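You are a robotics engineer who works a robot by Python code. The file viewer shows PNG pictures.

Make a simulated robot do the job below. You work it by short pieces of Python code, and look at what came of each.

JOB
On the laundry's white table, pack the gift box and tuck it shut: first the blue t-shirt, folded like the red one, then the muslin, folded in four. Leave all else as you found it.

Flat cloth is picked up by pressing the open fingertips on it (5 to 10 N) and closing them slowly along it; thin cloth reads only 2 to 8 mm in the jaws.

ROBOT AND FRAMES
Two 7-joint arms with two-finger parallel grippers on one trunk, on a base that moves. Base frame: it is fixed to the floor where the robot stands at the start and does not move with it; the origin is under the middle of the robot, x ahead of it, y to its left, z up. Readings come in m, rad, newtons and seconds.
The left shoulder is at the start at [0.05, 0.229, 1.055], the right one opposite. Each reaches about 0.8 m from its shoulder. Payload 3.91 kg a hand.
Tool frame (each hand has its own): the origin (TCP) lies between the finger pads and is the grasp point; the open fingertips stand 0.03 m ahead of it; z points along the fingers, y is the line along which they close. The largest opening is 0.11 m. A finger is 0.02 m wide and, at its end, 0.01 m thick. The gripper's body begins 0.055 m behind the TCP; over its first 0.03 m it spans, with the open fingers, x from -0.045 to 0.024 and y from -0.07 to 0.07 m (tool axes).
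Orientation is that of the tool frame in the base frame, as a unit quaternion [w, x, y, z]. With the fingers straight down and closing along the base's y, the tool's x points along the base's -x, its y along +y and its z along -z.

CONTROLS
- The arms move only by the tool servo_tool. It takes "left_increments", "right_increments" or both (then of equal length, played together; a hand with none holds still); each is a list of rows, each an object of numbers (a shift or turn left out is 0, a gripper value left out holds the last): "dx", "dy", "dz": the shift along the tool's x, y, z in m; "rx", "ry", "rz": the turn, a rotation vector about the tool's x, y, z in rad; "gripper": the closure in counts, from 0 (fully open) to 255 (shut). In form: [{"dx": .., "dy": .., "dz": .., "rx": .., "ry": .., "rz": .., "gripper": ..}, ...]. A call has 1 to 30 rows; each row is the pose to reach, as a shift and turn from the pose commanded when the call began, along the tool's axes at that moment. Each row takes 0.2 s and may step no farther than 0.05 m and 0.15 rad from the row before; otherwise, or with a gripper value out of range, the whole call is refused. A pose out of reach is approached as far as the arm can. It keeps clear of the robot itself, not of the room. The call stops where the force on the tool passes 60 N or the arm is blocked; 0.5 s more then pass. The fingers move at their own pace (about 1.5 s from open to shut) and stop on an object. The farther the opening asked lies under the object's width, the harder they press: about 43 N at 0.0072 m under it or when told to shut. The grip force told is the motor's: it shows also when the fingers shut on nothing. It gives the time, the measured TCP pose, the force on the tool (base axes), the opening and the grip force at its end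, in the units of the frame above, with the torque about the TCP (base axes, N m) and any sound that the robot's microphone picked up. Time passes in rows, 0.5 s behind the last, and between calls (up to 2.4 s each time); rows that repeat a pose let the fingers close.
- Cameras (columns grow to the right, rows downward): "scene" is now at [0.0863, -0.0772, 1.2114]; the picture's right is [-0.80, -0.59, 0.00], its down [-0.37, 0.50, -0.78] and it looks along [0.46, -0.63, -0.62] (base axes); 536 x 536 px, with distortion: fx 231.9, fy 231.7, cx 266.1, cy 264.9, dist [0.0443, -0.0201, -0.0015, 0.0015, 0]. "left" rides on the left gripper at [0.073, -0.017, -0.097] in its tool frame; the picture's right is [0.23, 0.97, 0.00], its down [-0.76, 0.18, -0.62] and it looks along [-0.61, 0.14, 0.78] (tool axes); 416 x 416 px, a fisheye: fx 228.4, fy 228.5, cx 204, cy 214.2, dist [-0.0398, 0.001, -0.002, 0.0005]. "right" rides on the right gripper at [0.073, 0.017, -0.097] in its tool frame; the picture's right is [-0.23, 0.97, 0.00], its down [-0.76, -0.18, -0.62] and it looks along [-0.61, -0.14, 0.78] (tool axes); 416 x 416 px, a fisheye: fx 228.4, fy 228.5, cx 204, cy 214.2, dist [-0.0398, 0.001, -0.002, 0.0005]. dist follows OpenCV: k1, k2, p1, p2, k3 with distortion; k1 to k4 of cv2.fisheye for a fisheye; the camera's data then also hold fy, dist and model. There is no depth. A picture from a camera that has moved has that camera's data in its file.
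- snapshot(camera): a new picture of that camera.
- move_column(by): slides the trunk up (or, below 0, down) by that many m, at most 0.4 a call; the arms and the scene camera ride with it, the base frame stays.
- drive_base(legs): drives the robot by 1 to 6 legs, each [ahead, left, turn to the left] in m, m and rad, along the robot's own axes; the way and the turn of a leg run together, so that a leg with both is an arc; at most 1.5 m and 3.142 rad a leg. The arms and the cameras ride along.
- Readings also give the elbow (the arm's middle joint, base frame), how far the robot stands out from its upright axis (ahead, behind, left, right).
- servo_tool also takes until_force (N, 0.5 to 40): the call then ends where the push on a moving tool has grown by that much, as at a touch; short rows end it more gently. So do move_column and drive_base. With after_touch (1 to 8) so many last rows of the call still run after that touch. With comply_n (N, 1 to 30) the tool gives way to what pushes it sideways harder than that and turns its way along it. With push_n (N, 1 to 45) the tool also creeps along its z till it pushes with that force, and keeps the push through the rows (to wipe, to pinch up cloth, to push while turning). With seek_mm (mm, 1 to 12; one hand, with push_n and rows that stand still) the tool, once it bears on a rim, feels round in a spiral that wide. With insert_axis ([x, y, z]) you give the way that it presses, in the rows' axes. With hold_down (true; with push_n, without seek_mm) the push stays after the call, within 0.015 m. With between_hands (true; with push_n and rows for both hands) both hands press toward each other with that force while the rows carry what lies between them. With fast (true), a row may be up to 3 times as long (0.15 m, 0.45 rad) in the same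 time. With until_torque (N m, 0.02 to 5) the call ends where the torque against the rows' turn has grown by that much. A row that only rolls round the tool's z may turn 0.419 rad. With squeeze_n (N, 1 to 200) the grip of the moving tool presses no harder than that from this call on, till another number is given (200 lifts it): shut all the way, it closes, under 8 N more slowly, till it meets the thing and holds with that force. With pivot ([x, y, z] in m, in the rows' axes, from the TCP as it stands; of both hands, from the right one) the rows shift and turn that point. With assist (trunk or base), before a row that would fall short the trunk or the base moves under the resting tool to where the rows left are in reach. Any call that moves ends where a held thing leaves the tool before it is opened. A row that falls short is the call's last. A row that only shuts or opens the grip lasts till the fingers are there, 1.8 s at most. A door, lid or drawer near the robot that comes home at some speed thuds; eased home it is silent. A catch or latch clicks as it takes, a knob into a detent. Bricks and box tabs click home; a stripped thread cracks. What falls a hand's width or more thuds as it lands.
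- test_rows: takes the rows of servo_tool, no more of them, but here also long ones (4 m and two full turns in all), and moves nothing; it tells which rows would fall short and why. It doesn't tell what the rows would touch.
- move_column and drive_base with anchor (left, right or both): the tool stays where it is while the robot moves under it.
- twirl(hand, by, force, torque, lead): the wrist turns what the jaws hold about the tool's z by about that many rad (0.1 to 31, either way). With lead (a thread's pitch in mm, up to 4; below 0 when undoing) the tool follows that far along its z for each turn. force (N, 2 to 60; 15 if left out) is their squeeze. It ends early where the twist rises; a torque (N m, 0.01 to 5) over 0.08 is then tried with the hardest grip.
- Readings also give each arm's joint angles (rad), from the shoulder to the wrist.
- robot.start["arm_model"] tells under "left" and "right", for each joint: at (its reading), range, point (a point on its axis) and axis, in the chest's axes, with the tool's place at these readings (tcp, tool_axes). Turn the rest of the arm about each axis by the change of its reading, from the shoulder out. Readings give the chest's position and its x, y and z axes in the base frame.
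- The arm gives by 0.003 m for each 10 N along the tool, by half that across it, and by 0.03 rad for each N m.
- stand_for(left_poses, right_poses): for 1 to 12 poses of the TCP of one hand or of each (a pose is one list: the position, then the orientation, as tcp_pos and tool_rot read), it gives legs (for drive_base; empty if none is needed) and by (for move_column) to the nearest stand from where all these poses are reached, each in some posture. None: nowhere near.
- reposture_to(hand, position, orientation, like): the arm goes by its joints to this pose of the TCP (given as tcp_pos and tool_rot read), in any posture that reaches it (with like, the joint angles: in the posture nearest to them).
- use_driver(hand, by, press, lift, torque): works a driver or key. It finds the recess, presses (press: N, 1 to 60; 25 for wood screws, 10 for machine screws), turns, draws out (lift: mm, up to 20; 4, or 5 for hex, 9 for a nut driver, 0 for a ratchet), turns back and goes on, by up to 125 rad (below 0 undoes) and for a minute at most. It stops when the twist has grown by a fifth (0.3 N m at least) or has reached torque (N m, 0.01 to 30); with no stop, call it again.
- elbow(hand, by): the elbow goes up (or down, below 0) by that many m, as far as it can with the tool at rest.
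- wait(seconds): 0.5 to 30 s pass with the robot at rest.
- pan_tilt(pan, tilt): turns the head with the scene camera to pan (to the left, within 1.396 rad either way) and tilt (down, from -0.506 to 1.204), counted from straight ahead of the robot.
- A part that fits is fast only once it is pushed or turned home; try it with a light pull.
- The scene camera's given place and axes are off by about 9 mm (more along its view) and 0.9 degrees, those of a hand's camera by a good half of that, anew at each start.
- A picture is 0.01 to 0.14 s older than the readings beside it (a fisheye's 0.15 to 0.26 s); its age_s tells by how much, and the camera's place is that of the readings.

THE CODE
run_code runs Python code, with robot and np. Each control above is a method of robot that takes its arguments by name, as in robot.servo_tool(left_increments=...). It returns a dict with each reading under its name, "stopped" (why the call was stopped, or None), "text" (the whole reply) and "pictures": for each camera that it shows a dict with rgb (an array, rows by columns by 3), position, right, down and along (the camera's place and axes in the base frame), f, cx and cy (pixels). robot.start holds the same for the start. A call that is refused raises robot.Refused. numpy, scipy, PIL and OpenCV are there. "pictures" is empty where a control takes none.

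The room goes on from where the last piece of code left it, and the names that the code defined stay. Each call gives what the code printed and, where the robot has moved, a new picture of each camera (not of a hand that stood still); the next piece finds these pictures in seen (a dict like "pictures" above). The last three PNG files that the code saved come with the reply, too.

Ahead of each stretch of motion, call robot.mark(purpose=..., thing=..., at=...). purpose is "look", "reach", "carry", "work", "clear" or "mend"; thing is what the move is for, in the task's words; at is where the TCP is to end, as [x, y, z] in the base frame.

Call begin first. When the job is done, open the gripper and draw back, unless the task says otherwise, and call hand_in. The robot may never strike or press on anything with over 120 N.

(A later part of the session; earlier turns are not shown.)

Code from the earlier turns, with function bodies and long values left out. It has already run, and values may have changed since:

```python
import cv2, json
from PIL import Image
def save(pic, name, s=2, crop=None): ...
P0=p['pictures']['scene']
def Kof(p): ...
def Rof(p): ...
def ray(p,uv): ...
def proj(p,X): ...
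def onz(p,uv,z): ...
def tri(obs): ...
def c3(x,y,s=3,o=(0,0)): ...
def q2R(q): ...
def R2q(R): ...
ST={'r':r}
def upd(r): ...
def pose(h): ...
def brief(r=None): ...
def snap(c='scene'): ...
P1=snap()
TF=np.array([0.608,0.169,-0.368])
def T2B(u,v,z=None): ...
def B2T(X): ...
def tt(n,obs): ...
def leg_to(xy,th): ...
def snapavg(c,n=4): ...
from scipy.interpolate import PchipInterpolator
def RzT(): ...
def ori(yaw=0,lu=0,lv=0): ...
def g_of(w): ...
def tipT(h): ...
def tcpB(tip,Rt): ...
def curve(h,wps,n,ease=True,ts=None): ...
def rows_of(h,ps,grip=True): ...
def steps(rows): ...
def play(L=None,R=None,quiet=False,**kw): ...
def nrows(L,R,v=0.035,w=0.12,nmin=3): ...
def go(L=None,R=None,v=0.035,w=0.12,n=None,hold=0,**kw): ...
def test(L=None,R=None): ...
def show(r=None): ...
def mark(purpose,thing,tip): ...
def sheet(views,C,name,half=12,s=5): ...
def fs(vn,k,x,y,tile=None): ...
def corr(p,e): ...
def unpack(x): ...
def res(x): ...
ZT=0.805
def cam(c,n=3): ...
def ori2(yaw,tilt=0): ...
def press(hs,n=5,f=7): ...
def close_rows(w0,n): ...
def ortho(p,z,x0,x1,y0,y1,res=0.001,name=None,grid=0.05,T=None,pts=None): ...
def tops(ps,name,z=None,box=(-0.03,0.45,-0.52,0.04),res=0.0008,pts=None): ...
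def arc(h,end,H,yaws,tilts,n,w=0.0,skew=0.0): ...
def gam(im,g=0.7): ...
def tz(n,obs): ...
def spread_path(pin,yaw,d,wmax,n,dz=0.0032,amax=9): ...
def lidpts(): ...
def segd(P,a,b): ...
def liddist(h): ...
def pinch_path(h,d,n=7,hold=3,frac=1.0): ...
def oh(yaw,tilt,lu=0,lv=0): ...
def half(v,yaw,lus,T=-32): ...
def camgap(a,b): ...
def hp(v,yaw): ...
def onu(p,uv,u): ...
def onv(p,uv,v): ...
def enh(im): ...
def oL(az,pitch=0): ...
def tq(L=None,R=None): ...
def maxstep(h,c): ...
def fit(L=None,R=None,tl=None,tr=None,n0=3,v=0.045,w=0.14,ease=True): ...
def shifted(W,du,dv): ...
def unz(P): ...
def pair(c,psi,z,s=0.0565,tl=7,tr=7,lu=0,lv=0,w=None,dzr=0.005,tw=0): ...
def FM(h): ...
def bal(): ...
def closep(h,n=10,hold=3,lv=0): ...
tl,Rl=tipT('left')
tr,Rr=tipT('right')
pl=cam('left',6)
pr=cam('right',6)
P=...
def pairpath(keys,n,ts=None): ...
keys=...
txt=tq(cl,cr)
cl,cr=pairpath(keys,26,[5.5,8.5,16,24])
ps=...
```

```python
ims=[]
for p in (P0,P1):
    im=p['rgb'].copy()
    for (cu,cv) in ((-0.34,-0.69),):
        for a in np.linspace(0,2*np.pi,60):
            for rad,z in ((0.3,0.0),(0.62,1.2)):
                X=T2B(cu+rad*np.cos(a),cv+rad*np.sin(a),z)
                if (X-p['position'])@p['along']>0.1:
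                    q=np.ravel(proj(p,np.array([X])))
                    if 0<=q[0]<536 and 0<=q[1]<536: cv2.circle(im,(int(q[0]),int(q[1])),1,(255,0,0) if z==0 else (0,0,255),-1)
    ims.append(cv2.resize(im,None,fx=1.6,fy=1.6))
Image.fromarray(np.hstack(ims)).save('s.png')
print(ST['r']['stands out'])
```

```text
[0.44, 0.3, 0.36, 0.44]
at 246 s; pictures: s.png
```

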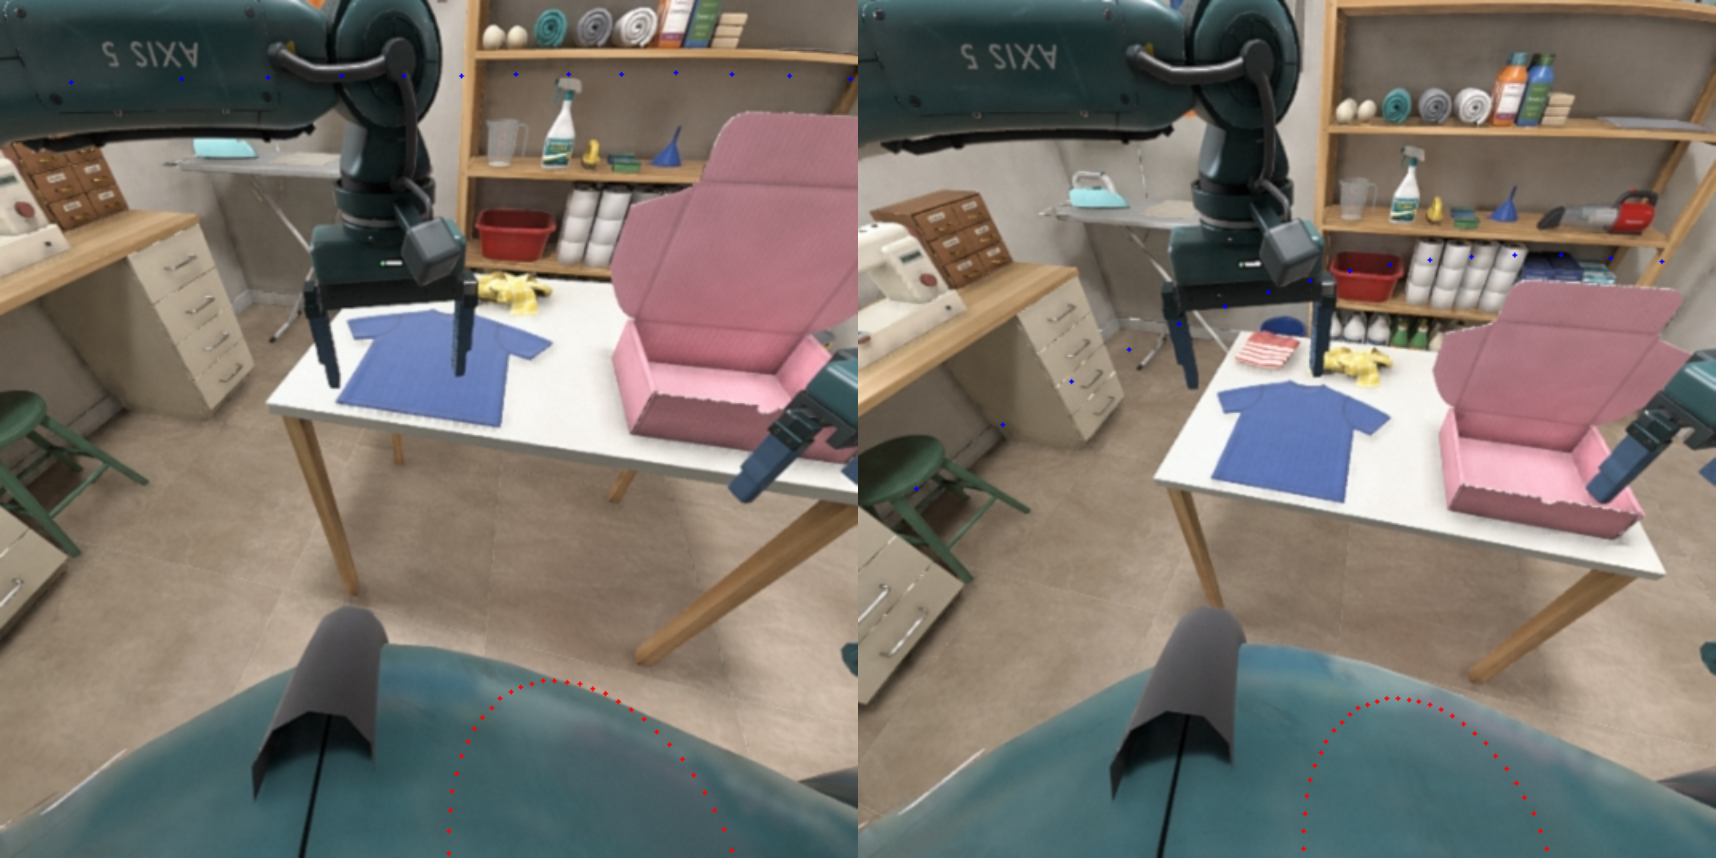

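```python
mark('look','way to the gift box',tipT('left')[0])
upd(robot.pan_tilt(pan=-1.1,tilt=0.75))
p=cam('scene',2); im=p['rgb'].copy()
for a in np.linspace(0,2*np.pi,60):
    X=T2B(-0.34+0.3*np.cos(a),-0.69+0.3*np.sin(a),0)
    q=np.ravel(proj(p,np.array([X])))
    if 0<=q[0]<536 and 0<=q[1]<536: cv2.circle(im,(int(q[0]),int(q[1])),1,(255,0,0),-1)
save(im,'s.png',1.7)
```

```text
at 248 s; pictures: scene, s.png
```

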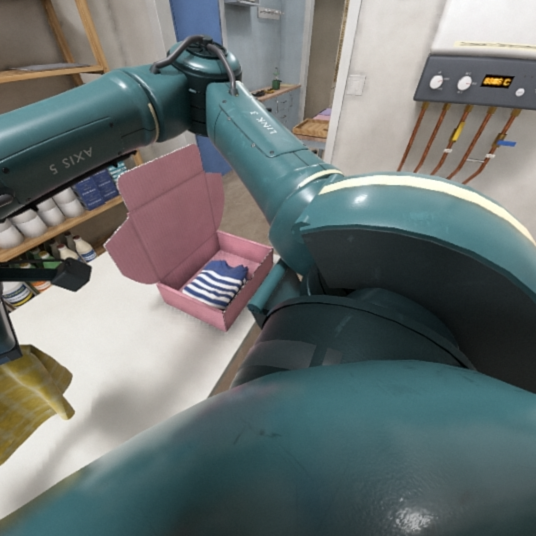

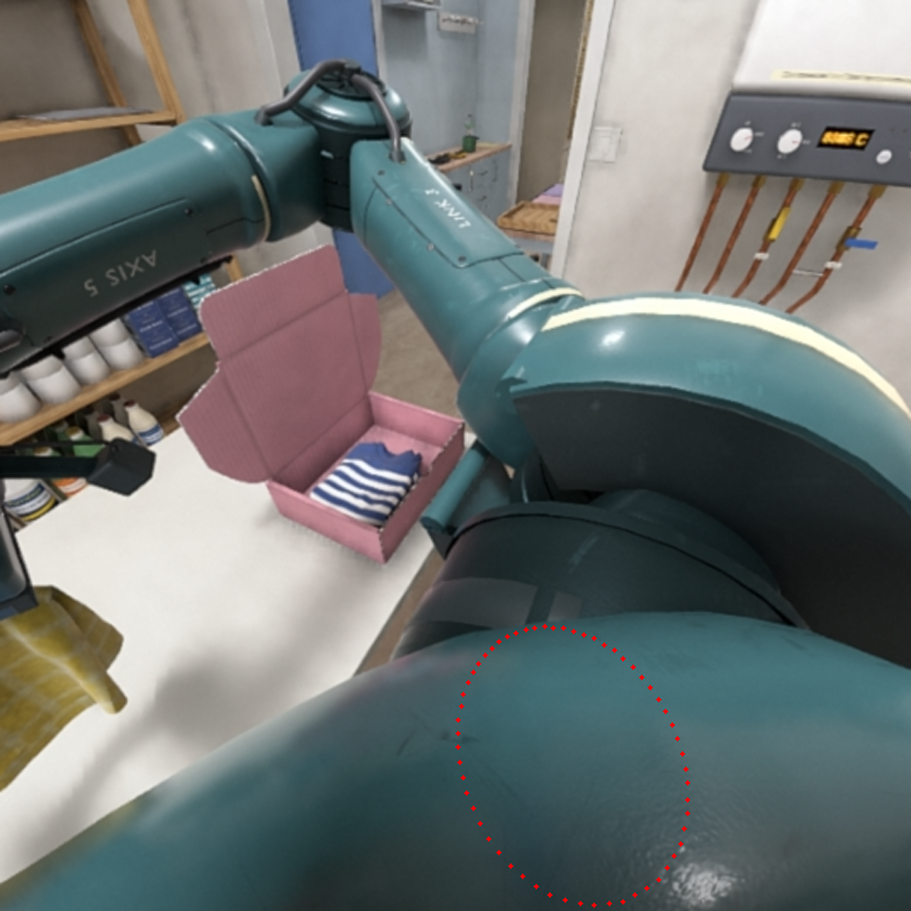

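```python
PB=p
names=[k for k,v in globals().items() if isinstance(v,dict) and 'rgb' in v]
print(names)
ims=[]
for k in names:
    q=globals()[k]
    if q['rgb'].shape[0]!=416: continue
    im=q['rgb'].copy(); cnt=0
    for a in np.linspace(0,2*np.pi,60):
        X=T2B(-0.34+0.32*np.cos(a),-0.72+0.32*np.sin(a),0)
        d=X-q['position']
        if d@q['along']/np.linalg.norm(d)>0.35:
            z=np.ravel(proj(q,np.array([X]))); cnt+=1
            cv2.circle(im,(int(z[0]),int(z[1])),1,(255,0,0),-1)
    cv2.putText(im,k,(5,20),0,0.7,(0,255,0),2)
    if cnt>5: ims.append(im)
print(len(ims))
while len(ims)%4: ims.append(np.zeros((416,416,3),np.uint8))
Image.fromarray(np.vstack([np.hstack(ims[i:i+4]) for i in range(0,len(ims),4)])).save('s.png')
for px in [(356,85),(415,100),(440,60),(400,172),(470,180),(335,165)]:
    print(px,B2T(PB['position']),B2T(PB['position']+ray(PB,px)[0])-B2T(PB['position']))
```

```text
['v', 'p', 'P0', 'P1', 'L1', 'R1', 'P2', 'P3', 'L3', 'R3', 'P4', 'L4', 'R4', 'L3c', 'P3c', 'R3c', 'L2c', 'P2c', 'R2c', 'Pc', 'Lc', 'Rc', 'ps', 'P1c', 'P0c', 'PSc', 'R1c', 'L1c', 'pl', 'pr', 'PB']
17
(356, 85) [-0.1736 -0.3294  1.3333] [ 0.1716 -0.979  -0.1102]
(415, 100) [-0.1736 -0.3294  1.3333] [-0.0113 -0.99   -0.1406]
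(440, 60) [-0.1736 -0.3294  1.3333] [-0.0374 -0.9982 -0.0479]
(400, 172) [-0.1736 -0.3294  1.3333] [-0.0462 -0.9407 -0.3361]
(470, 180) [-0.1736 -0.3294  1.3333] [-0.2391 -0.9169 -0.3197]
(335, 165) [-0.1736 -0.3294  1.3333] [ 0.1755 -0.9236 -0.3409]
at 248 s; pictures: none, as the robot has not moved
```

View s.png

```text
The path s.png is not an absolute path, it should start with `/`. Maybe you meant /s.png?
```

```python
import os; print(os.getcwd())
sh=np.vstack([np.hstack(ims[i:i+4]) for i in range(0,len(ims),4)])
Image.fromarray(sh[:832]).save('f1.png'); Image.fromarray(sh[832:1664]).save('f2.png')
```

```text
/workdir/runs/start0
at 248 s; pictures: f1.png, f2.png
```

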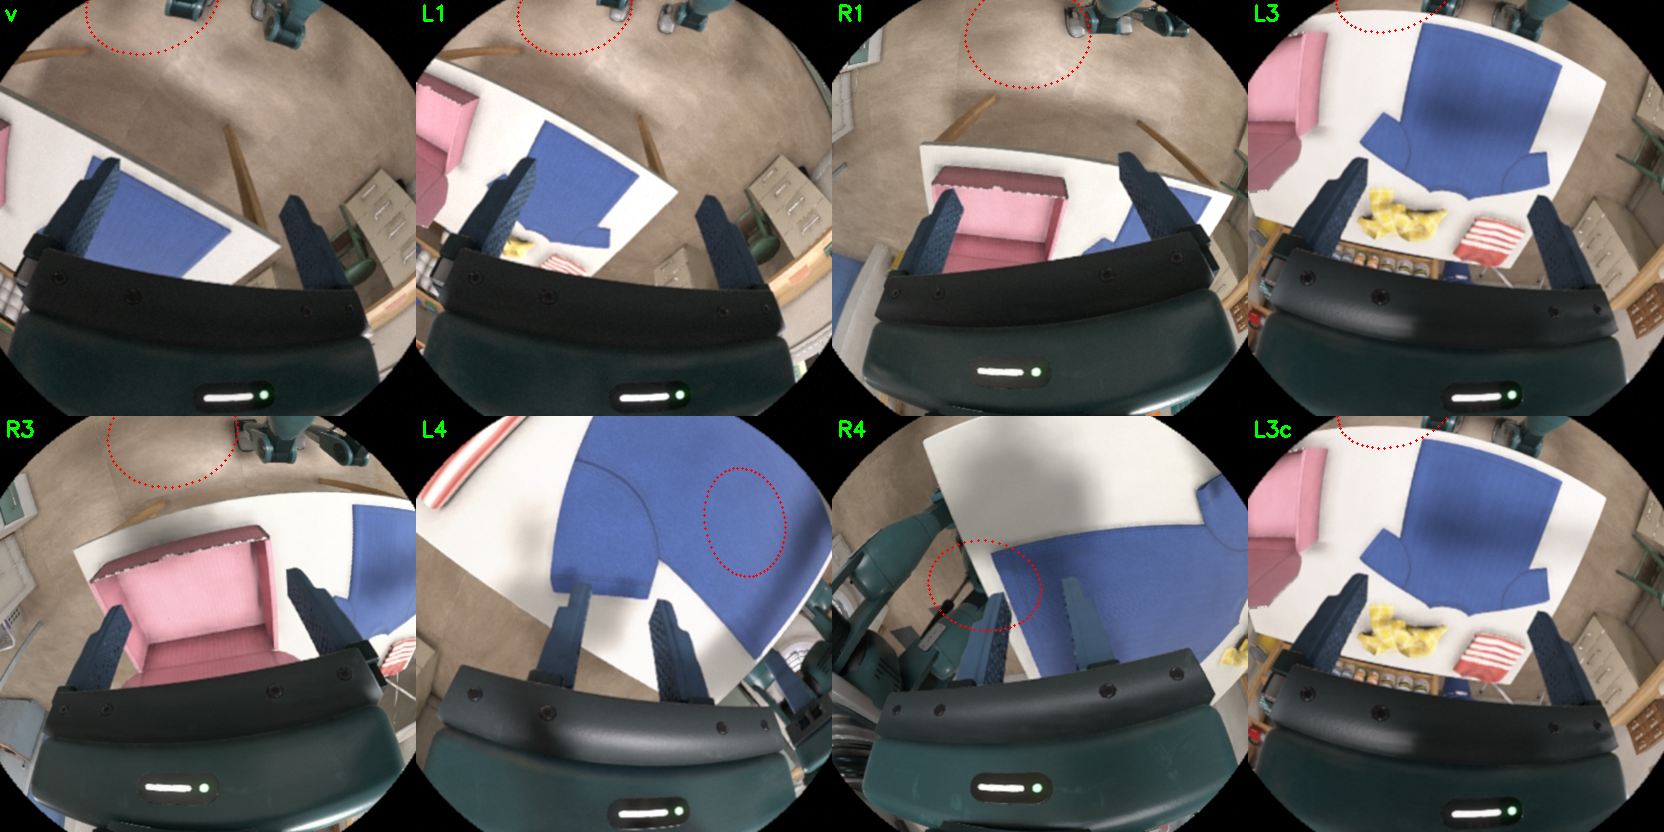

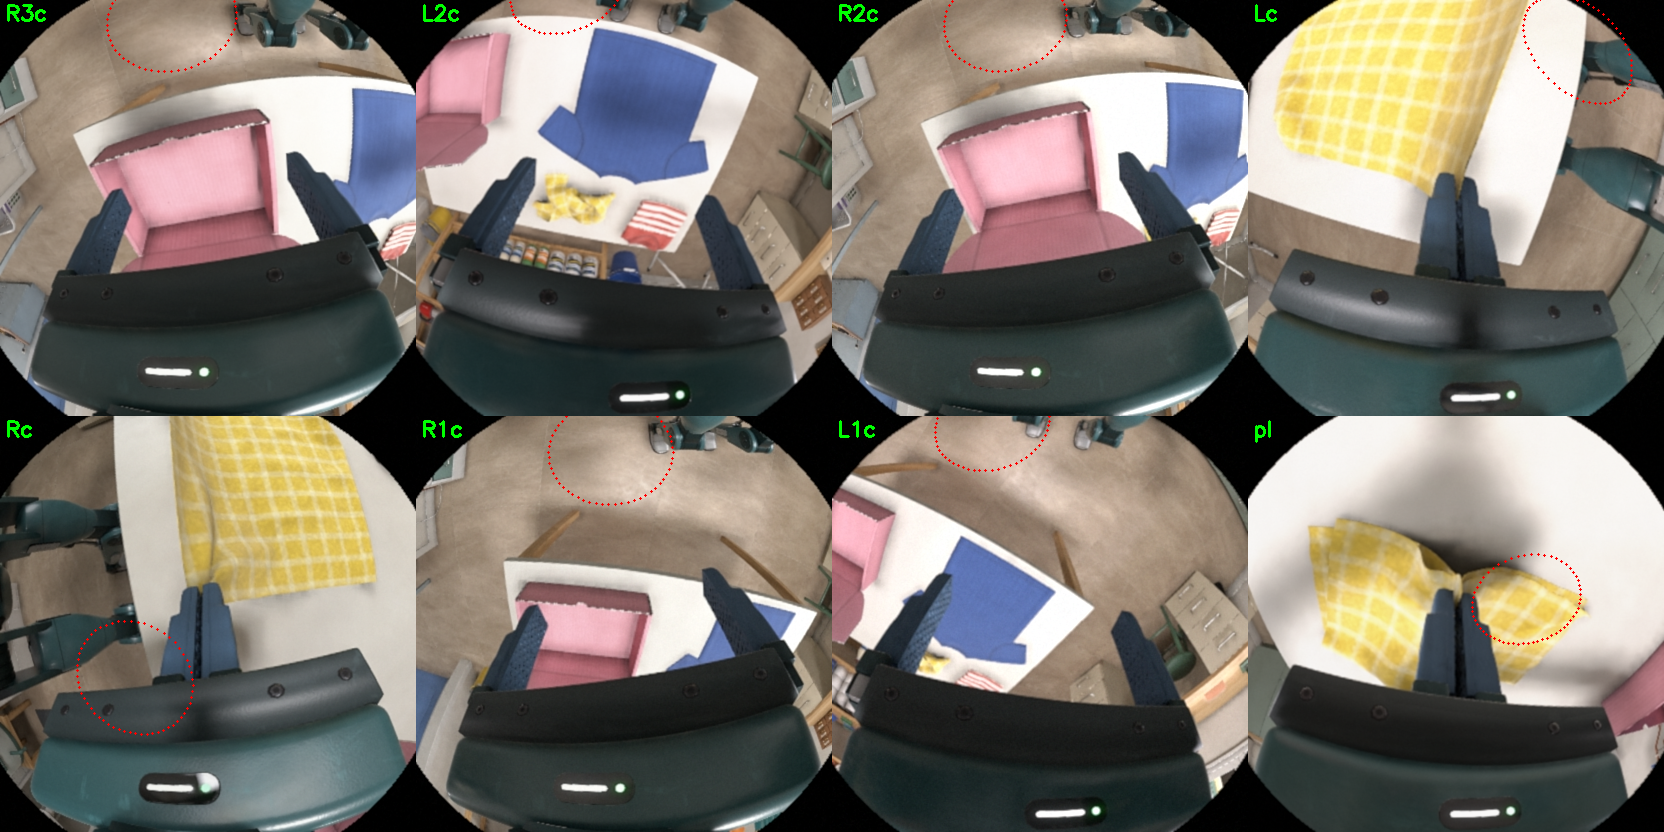

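```python
tgt=T2B(-0.335,-0.692,0); leg=leg_to(tgt[:2],TF[2]); print(leg)
mark('carry','muslin',(0.083,-0.636,1.05))
upd(robot.pan_tilt(pan=0.0,tilt=0.75))
r=upd(robot.drive_base(legs=[leg])); show()
x,y,hh=ST['r']['robot x, y, heading']; print(B2T(np.array([x,y,0])),hh)
ps=cam('scene',6); pl=cam('left',4); pr=cam('right',4)
save(ps,'s.png',2)
```

```text
[-0.09284241180703812, -0.4414551885354688, 0.0020000000000000018]
t 254.4 stopped None chest z 1.1858
  left tip [ 0.0825 -0.6315  1.0501] z [ 0.33 -0.12 -0.93] F(T) [ 0.4 -0.2 -0.3] w 0.0029 gf 42.8 elb [-0.11 -0.39  1.43] q [ 2.56  0.27 -2.38  2.11 -1.17  0.68  2.97]
  right tip [ 0.0811 -0.7435  1.054 ] z [ 0.38  0.11 -0.92] F(T) [-0.2  0.6  0.2] w 0.0027 gf 19.2 elb [-0.03 -1.07  1.28] q [ 1.94  0.56 -1.7   2.14 -1.67  1.35 -2.74]
[-0.3368 -0.6915  0.    ] -0.371
at 255 s; pictures: scene, right, left, s.png
```

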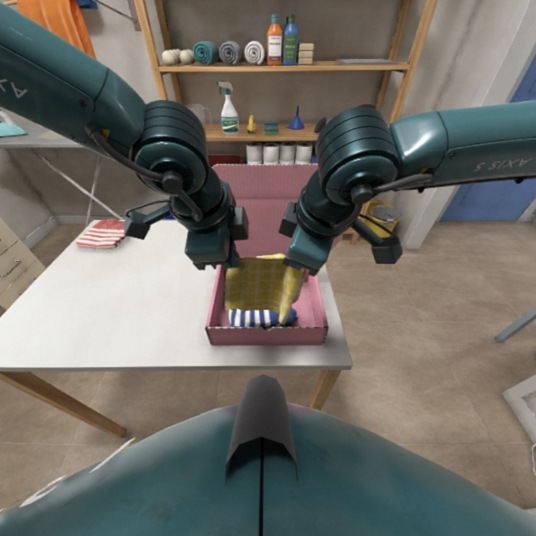

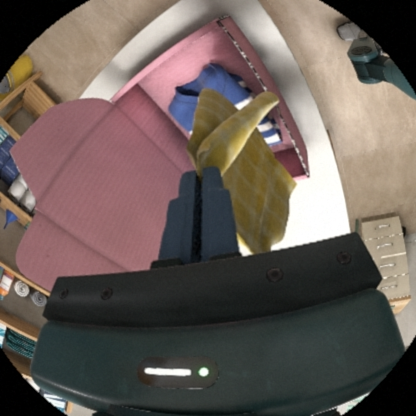

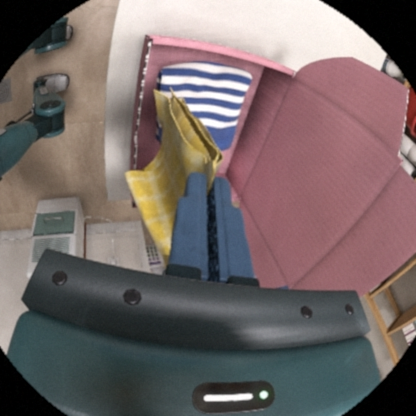

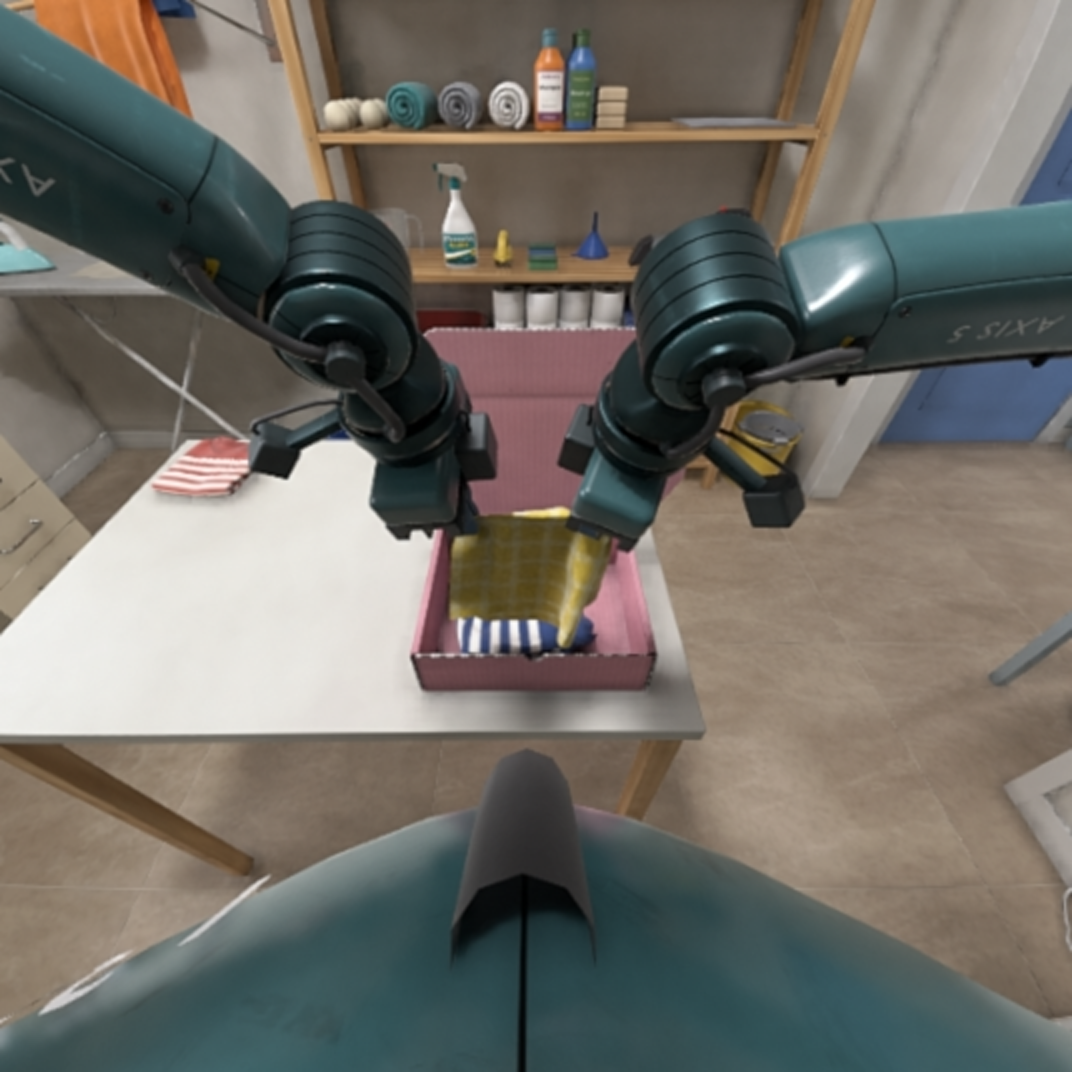

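```python
ps=cam('scene',10); pl=cam('left',8); pr=cam('right',8)
PS6,PL6,PR6=ps,pl,pr
bx=[(0.056,-0.559),(0.056,-0.826),(0.258,-0.826),(0.258,-0.559)]
tops([ps,pl,pr],'t.png',z=ZT+0.079,box=(0.0,0.32,-0.88,-0.50),res=0.00065)
def grid(p,crop,s,name,step=10):
    x0,y0,x1,y1=crop; im=cv2.resize(p['rgb'][y0:y1,x0:x1],None,fx=s,fy=s,interpolation=cv2.INTER_CUBIC)
    if name: Image.fromarray(im).save(name)
    return im
a=grid(pl,(110,20,310,220),4,None); b=grid(pr,(140,10,340,210),4,None)
Image.fromarray(np.hstack([a,b])).save('h.png')
grid(ps,(190,230,350,360),6,'s.png');
```

```text
at 255 s; pictures: t.png, h.png, s.png
```

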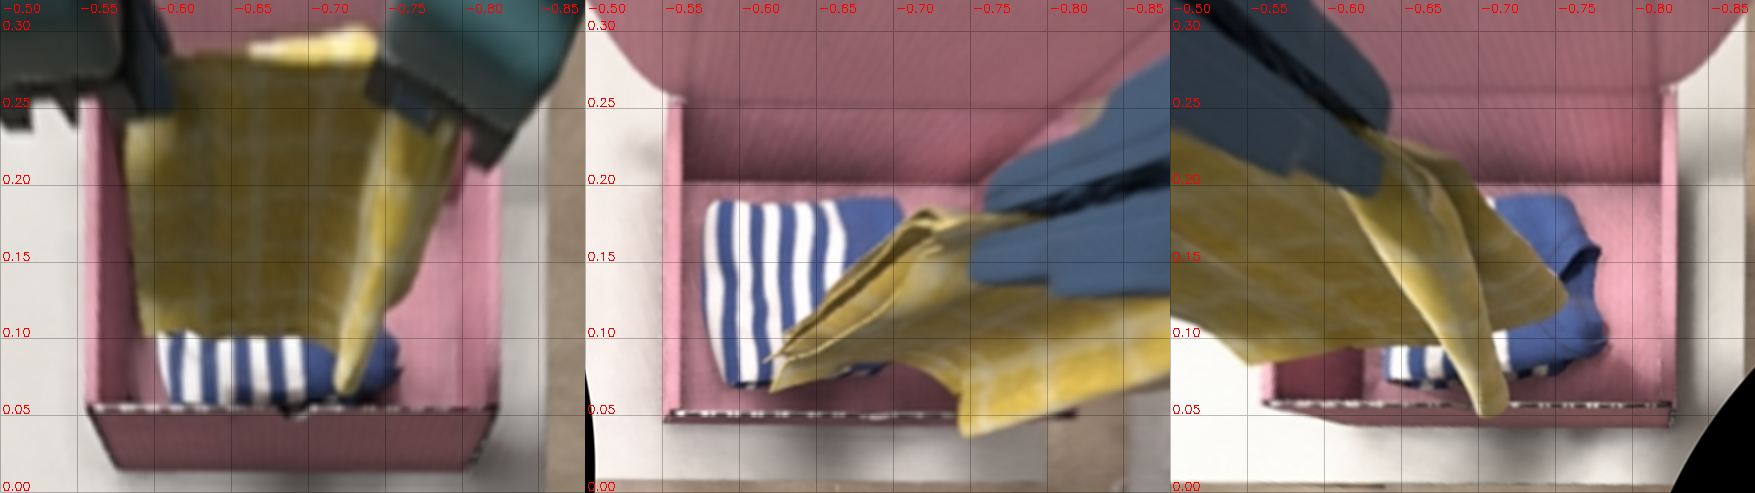

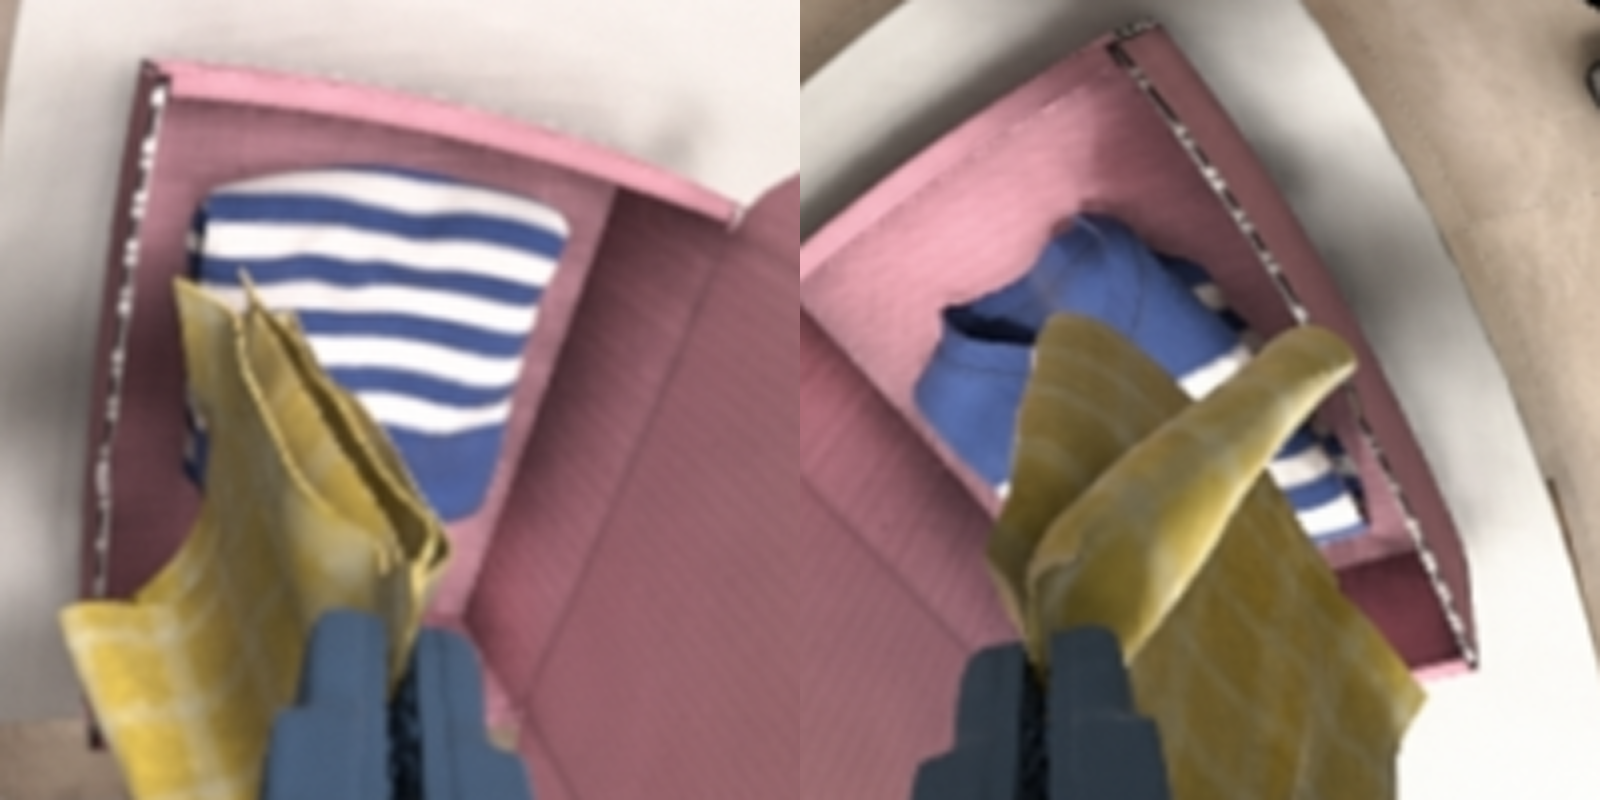

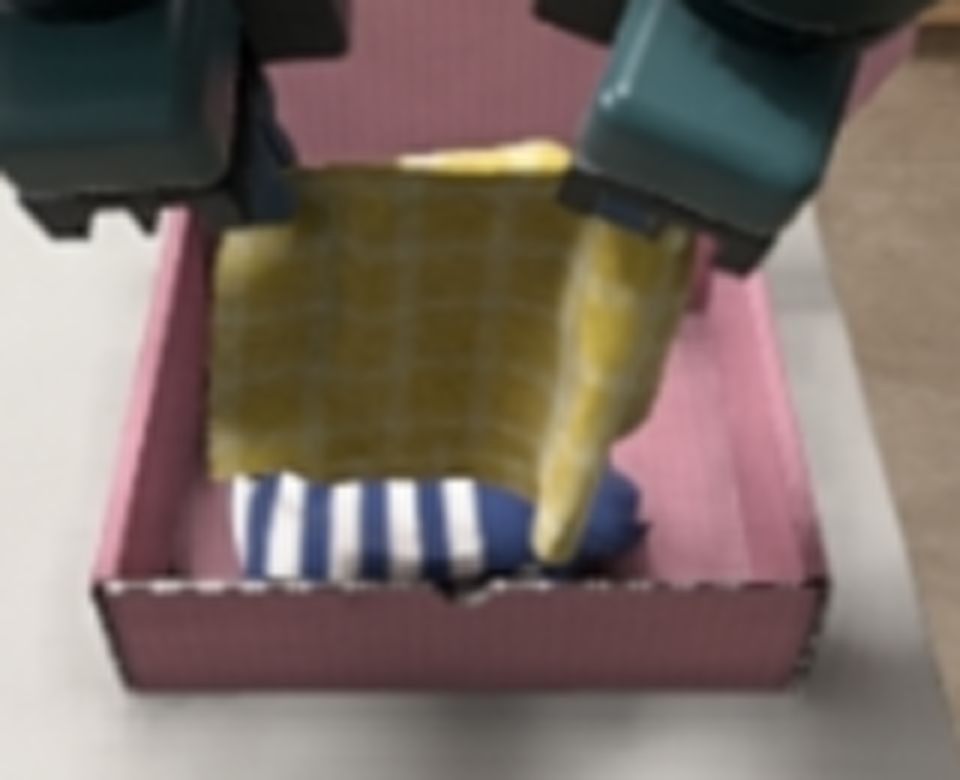

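```python
tz('near right',[(ps,(281.2,322.5)),(pl,(125.8,170.8)),(pr,(275.8,97))])
tz('near left',[(ps,(224.8,308.7)),(pl,(154.1,89.6)),(pr,(295.8,184.6))])
tz('far right',[(ps,(292,303)),(pr,(202.1,89.1))])
def handpts(h,tip,R,w):
    P=[]
    for sy in (-1,1):
        for x in (-0.01,0.01):
            for z,t in ((0,0.01),(-0.028,0.012),(-0.03,0.017),(-0.085,0.026)):
                P.append((x,sy*(w/2+t),z)); P.append((x,sy*w/2,z))
        for x in (-0.045,0.024):
            for z in (-0.085,-0.115,-0.135): P.append((x,sy*0.07,z))
    cy=0.017 if h=='right' else -0.017
    for dx in (-0.015,0.025):
        for dy in (-0.02,0.02):
            for dz in (-0.03,0.012): P.append((0.073+dx,cy+dy,-0.127+dz))
    for a in np.linspace(0,2*np.pi,8,endpoint=False): P.append((0.055*np.cos(a),0.055*np.sin(a),-0.22))
    return np.array(tip)+np.array(P)@R.T
keys=[dict(u=0.082,v=-0.6875,psi=90,z=1.052-0.002,lu=-20,tw=22),dict(u=0.045,v=-0.689,psi=90,z=1.025,lu=-20,tw=22),dict(u=0.03,v=-0.69,psi=90,z=0.992,lu=-20,tw=22),
      dict(u=0.075,v=-0.69,psi=90,z=0.967,lu=-20,tw=22),dict(u=0.115,v=-0.69,psi=90,z=0.928,lu=-22,tw=22),dict(u=0.16,v=-0.69,psi=90,z=0.882,lu=-24,tw=22),dict(u=0.195,v=-0.69,psi=90,z=0.858,lu=-27,tw=22)]
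cl,cr=pairpath(keys,20,[2,4,7,10,13.5,16.5]); print(maxstep('left',cl),maxstep('right',cr))
print(tq(cl,cr))
for lu in (-22,-27,-32,-38):
    P=pair((0.213,-0.69),90,0.845,s=0.056,lu=lu,tw=22)
    print(lu,[handpts(h,p[0],p[1],0.025)[:,0].max().round(3) for h,p in zip(('left','right'),P)],tq(cl[::4]+[P[0]],cr[::4]+[P[1]])[:100])
```

```text
near right [ 0.041  -0.7203  0.1133] [0.0027, 0.005, 0.0027]
near left [ 0.0621 -0.6054  0.1351] [0.0013, 0.0043, 0.0033]
far right [ 0.138  -0.754   0.0571] [0.002, 0.002]
(np.float64(0.020168667950063206), 0.01522112710755344) (np.float64(0.020168667950063127), 0.015221127107553455)
left hand would fall short: row 5, 6, 7, 8, 9, 10, 11, 12, 13, 14, 15, 16, 17, 18, 19, 20 (row 5: joint 3, 7 at its end (1 is at the shoulder); short by 0.017 m and 0.0 rad; another posture of the arm reaches the last pose; with assist the robot looks for a place from which the rows are in reach)
-22 [np.float64(0.247), np.float64(0.251)] left hand would fall short: row 2, 3, 4, 5, 6 (row 2: joint 3, 7 at its end (1 is at the shoulder); 
-27 [np.float64(0.238), np.float64(0.241)] left hand would fall short: row 2, 3, 4, 5, 6 (row 2: joint 3, 7 at its end (1 is at the shoulder); 
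-32 [np.float64(0.233), np.float64(0.233)] left hand would fall short: row 2, 3, 4, 5, 6 (row 2: joint 3, 7 at its end (1 is at the shoulder); 
-38 [np.float64(0.231), np.float64(0.232)] left hand would fall short: row 2, 3, 4, 5, 6 (row 2: joint 3, 7 at its end (1 is at the shoulder);
at 255 s; pictures: scene
```

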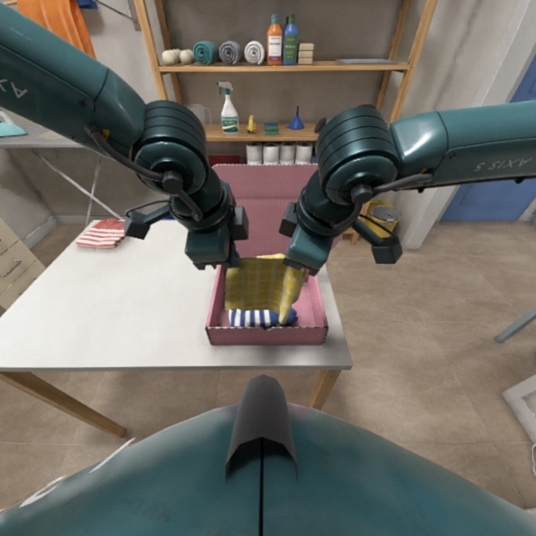

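```python
def pair(c,psi,z,s=0.056,tl=7,tr=7,lu=0,lv=0,w=None,dzr=0.005,tw=0,twl=0):
    a=np.radians(psi); d=np.array([np.cos(a),np.sin(a),0]); C=np.array([c[0],c[1],z])
    return (C+s*d,oh(180+psi-twl,tl,lu,lv),w),(C-s*d+[0,0,dzr],oh(psi-tw,tr,lu,lv),w)
def pairpath(keys,n,ts=None):
    names=('u','v','psi','z','s','tl','tr','lu','lv','dzr','tw','twl'); dflt=dict(s=0.056,tl=7,tr=7,lu=0,lv=0,dzr=0.005,tw=0,twl=0)
    A=np.array([[k.get(m,dflt.get(m)) for m in names] for k in keys],float)
    s=np.arange(len(keys)) if ts is None else np.r_[0,ts]; s=s/s[-1]
    t=np.arange(1,n+1)/n; t=0.6*t+0.4*(0.5-0.5*np.cos(np.pi*t))
    X=PchipInterpolator(s,A)(np.clip(t,0,1)); P=[pair((x[0],x[1]),x[2],x[3],s=x[4],tl=x[5],tr=x[6],lu=x[7],lv=x[8],dzr=x[9],tw=x[10],twl=x[11]) for x in X]
    return unz(P)
def mk(a,b,lu0=-14):
    return [dict(u=0.082,v=-0.6875,psi=90,z=1.05,lu=-20,tw=22),dict(u=0.03,v=-0.689,psi=84,z=1.035,lu=lu0,tw=16,twl=a),dict(u=0.012,v=-0.69,psi=82,z=0.995,lu=lu0,tw=14,twl=a),
      dict(u=0.075,v=-0.69,psi=86,z=0.962,lu=lu0-2,tw=16,twl=a),dict(u=0.115,v=-0.69,psi=90,z=0.925,lu=-19,tw=20,twl=(a+b)/2),dict(u=0.16,v=-0.69,psi=90,z=0.882,lu=-22,tw=18,twl=b),dict(u=0.195,v=-0.69,psi=90,z=0.858,lu=-24,tw=16,twl=b)]
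for a,b in ((0,0),(6,6),(10,10),(16,10),(16,16),(22,16)):
    cl,cr=pairpath(mk(a,b),22,[2.5,5,8.5,11.5,15,18])
    P=pair((0.213,-0.69),90,0.845,lu=-25,tw=16,twl=b)
    print(a,b,tq(cl+[P[0]],cr+[P[1]])[:330])
```

```text
0 0 left hand would fall short: row 12, 13, 14, 15, 16, 17, 18, 19, 20, 21, 22, 23 (row 12: joint 3, 7 at its end (1 is at the shoulder); short by 0.017 m and 0.035 rad; another posture of the arm reaches the last pose; with assist the robot looks for a place from which the rows are in reach)
6 6 left hand would fall short: row 13, 14, 15, 16, 17, 18, 19 (row 13: joint 3, 7 at its end (1 is at the shoulder); short by 0.014 m and 0.035 rad; another posture of the arm reaches the last pose; with assist the robot looks for a place from which the rows are in reach)
10 10 every row is in reach
16 10 every row is in reach
16 16 every row is in reach
22 16 every row is in reach
at 255 s; pictures: scene
```

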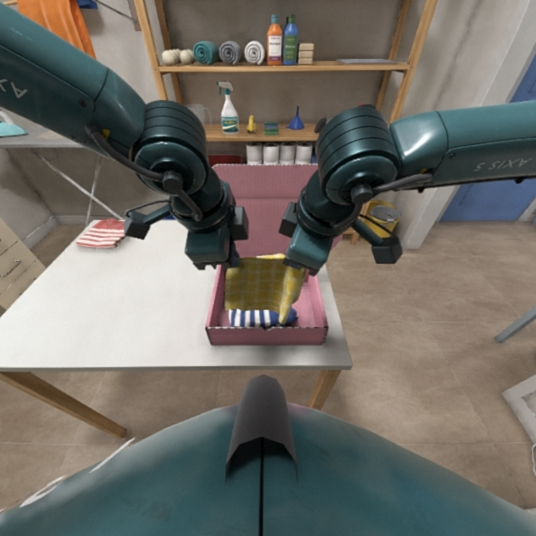

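```python
K=mk(12,12)
cl,cr=pairpath(K[:6],18,[2.5,5,8.5,11.5,15])
txt=tq(cl,cr); print(txt,maxstep('left',cl),maxstep('right',cr))
if 'every row' in txt:
    mark('carry','muslin',(0.213,-0.634,0.845))
    play(cl,cr)
    ps=cam('scene',6); pl=cam('left',4); pr=cam('right',4)
    grid(ps,(190,230,350,360),6,'s.png')
    Image.fromarray(np.hstack([grid(pl,(40,20,340,280),3,None),grid(pr,(80,20,380,280),3,None)])).save('h.png')
```

```text
every row is in reach (np.float64(0.023775529418936597), 0.10654252403751384) (np.float64(0.02660589540662707), 0.03494534188901216)
t 259.0 stopped None chest z 1.1867
  left tip [ 0.1602 -0.6343  0.8823] z [ 0.35 -0.11 -0.93] F(T) [ 0.   0.  -0.2] w 0.0029 gf 42.8 elb [ 0.   -0.38  1.26] q [ 1.87  0.32 -2.27  1.8  -1.83  0.78  2.95]
  right tip [ 0.1603 -0.7467  0.8872] z [ 0.41  0.12 -0.91] F(T) [-0.3  0.4  0.2] w 0.0027 gf 19.4 elb [-0.   -1.04  1.19] q [ 1.62  0.48 -1.95  1.85 -2.08  1.05 -2.85]
  >> left joints allow a turn about the tool's z of: [5.934, -0.175]
  >> right joints allow a turn about the tool's z of: [6.283, -0.524]
at 259 s; pictures: scene, right, left, s.png, h.png
```

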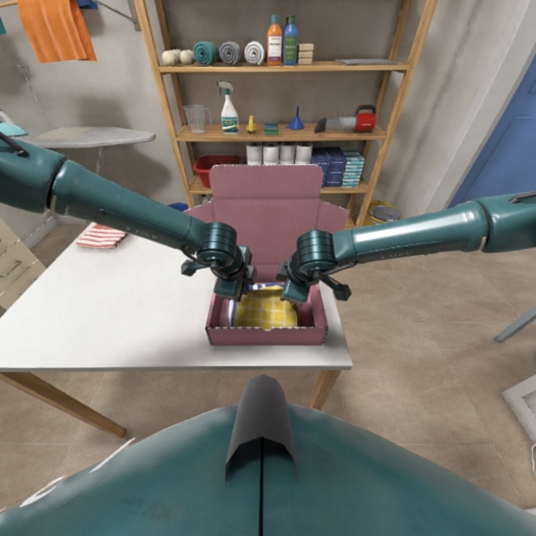

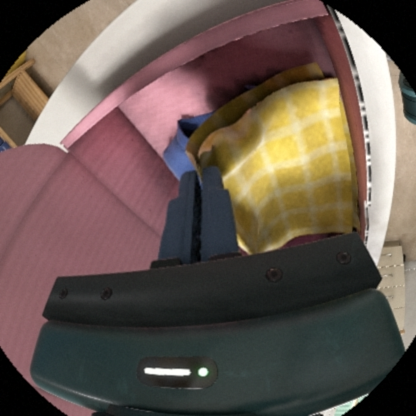

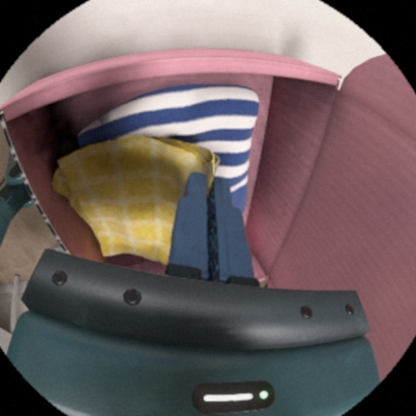

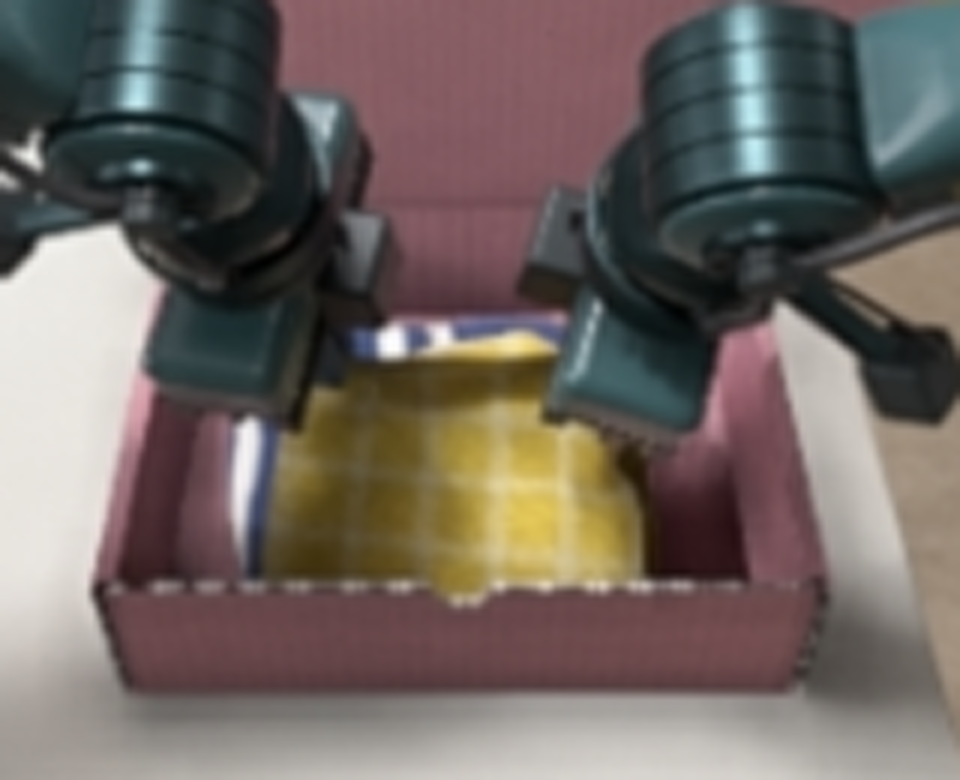

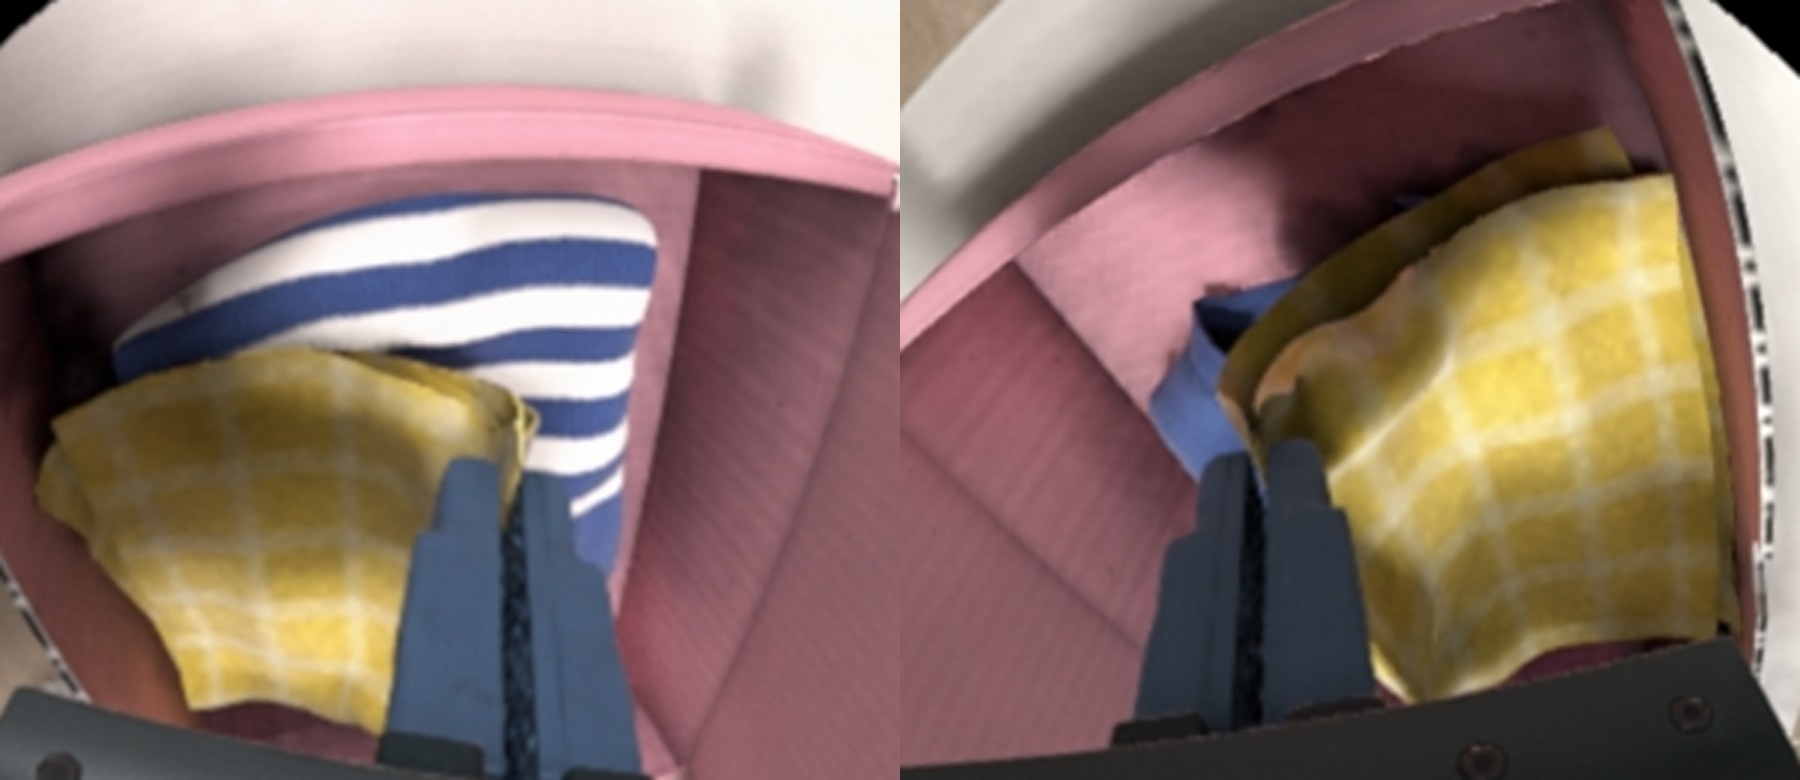

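```python
K2=[K[5],dict(u=0.192,v=-0.689,psi=90,z=0.858,lu=-23,tw=12,twl=11,dzr=0.002),dict(u=0.214,v=-0.688,psi=90,z=0.843,lu=-23,tw=6,twl=9,dzr=0.001)]
cl,cr=pairpath(K2,7)
txt=tq(cl,cr); print(txt,[max(handpts(h,p[0],p[1],0.025)[:,0].max() for p in c).round(3) for h,c in (('left',cl),('right',cr))])
if 'every row' in txt:
    play(cl,cr)
    ps=cam('scene',6); pl=cam('left',4); pr=cam('right',4)
    grid(ps,(190,230,350,360),6,'s.png')
    Image.fromarray(np.hstack([grid(pl,(10,20,310,280),3,None),grid(pr,(110,20,410,280),3,None)])).save('h.png')
    tops([ps,pl,pr],'t.png',z=ZT+0.028,box=(0.03,0.28,-0.84,-0.54),res=0.0005)
```

```text
every row is in reach [np.float64(0.251), np.float64(0.246)]
t 261.0 stopped None chest z 1.1857
  left tip [ 0.2141 -0.6325  0.8438] z [ 0.37 -0.12 -0.92] F(T) [-0.1 -0.4 -0.1] w 0.0029 gf 43.3 elb [ 0.01 -0.37  1.18] q [ 1.58  0.37 -2.04  1.54 -1.94  0.87  2.78]
  right tip [ 0.214  -0.7437  0.8437] z [ 0.4   0.12 -0.91] F(T) [-0.3  0.4  0.2] w 0.0027 gf 18.9 elb [ 0.01 -0.95  1.26] q [ 1.86  0.14 -2.49  1.56 -1.77  0.52 -3.02]
  >> left joints allow a turn about the tool's z of: [5.934, -0.349]
  >> right joints allow a turn about the tool's z of: [6.283, 0.0]
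at 261 s; pictures: scene, right, left, s.png, h.png, t.png
```

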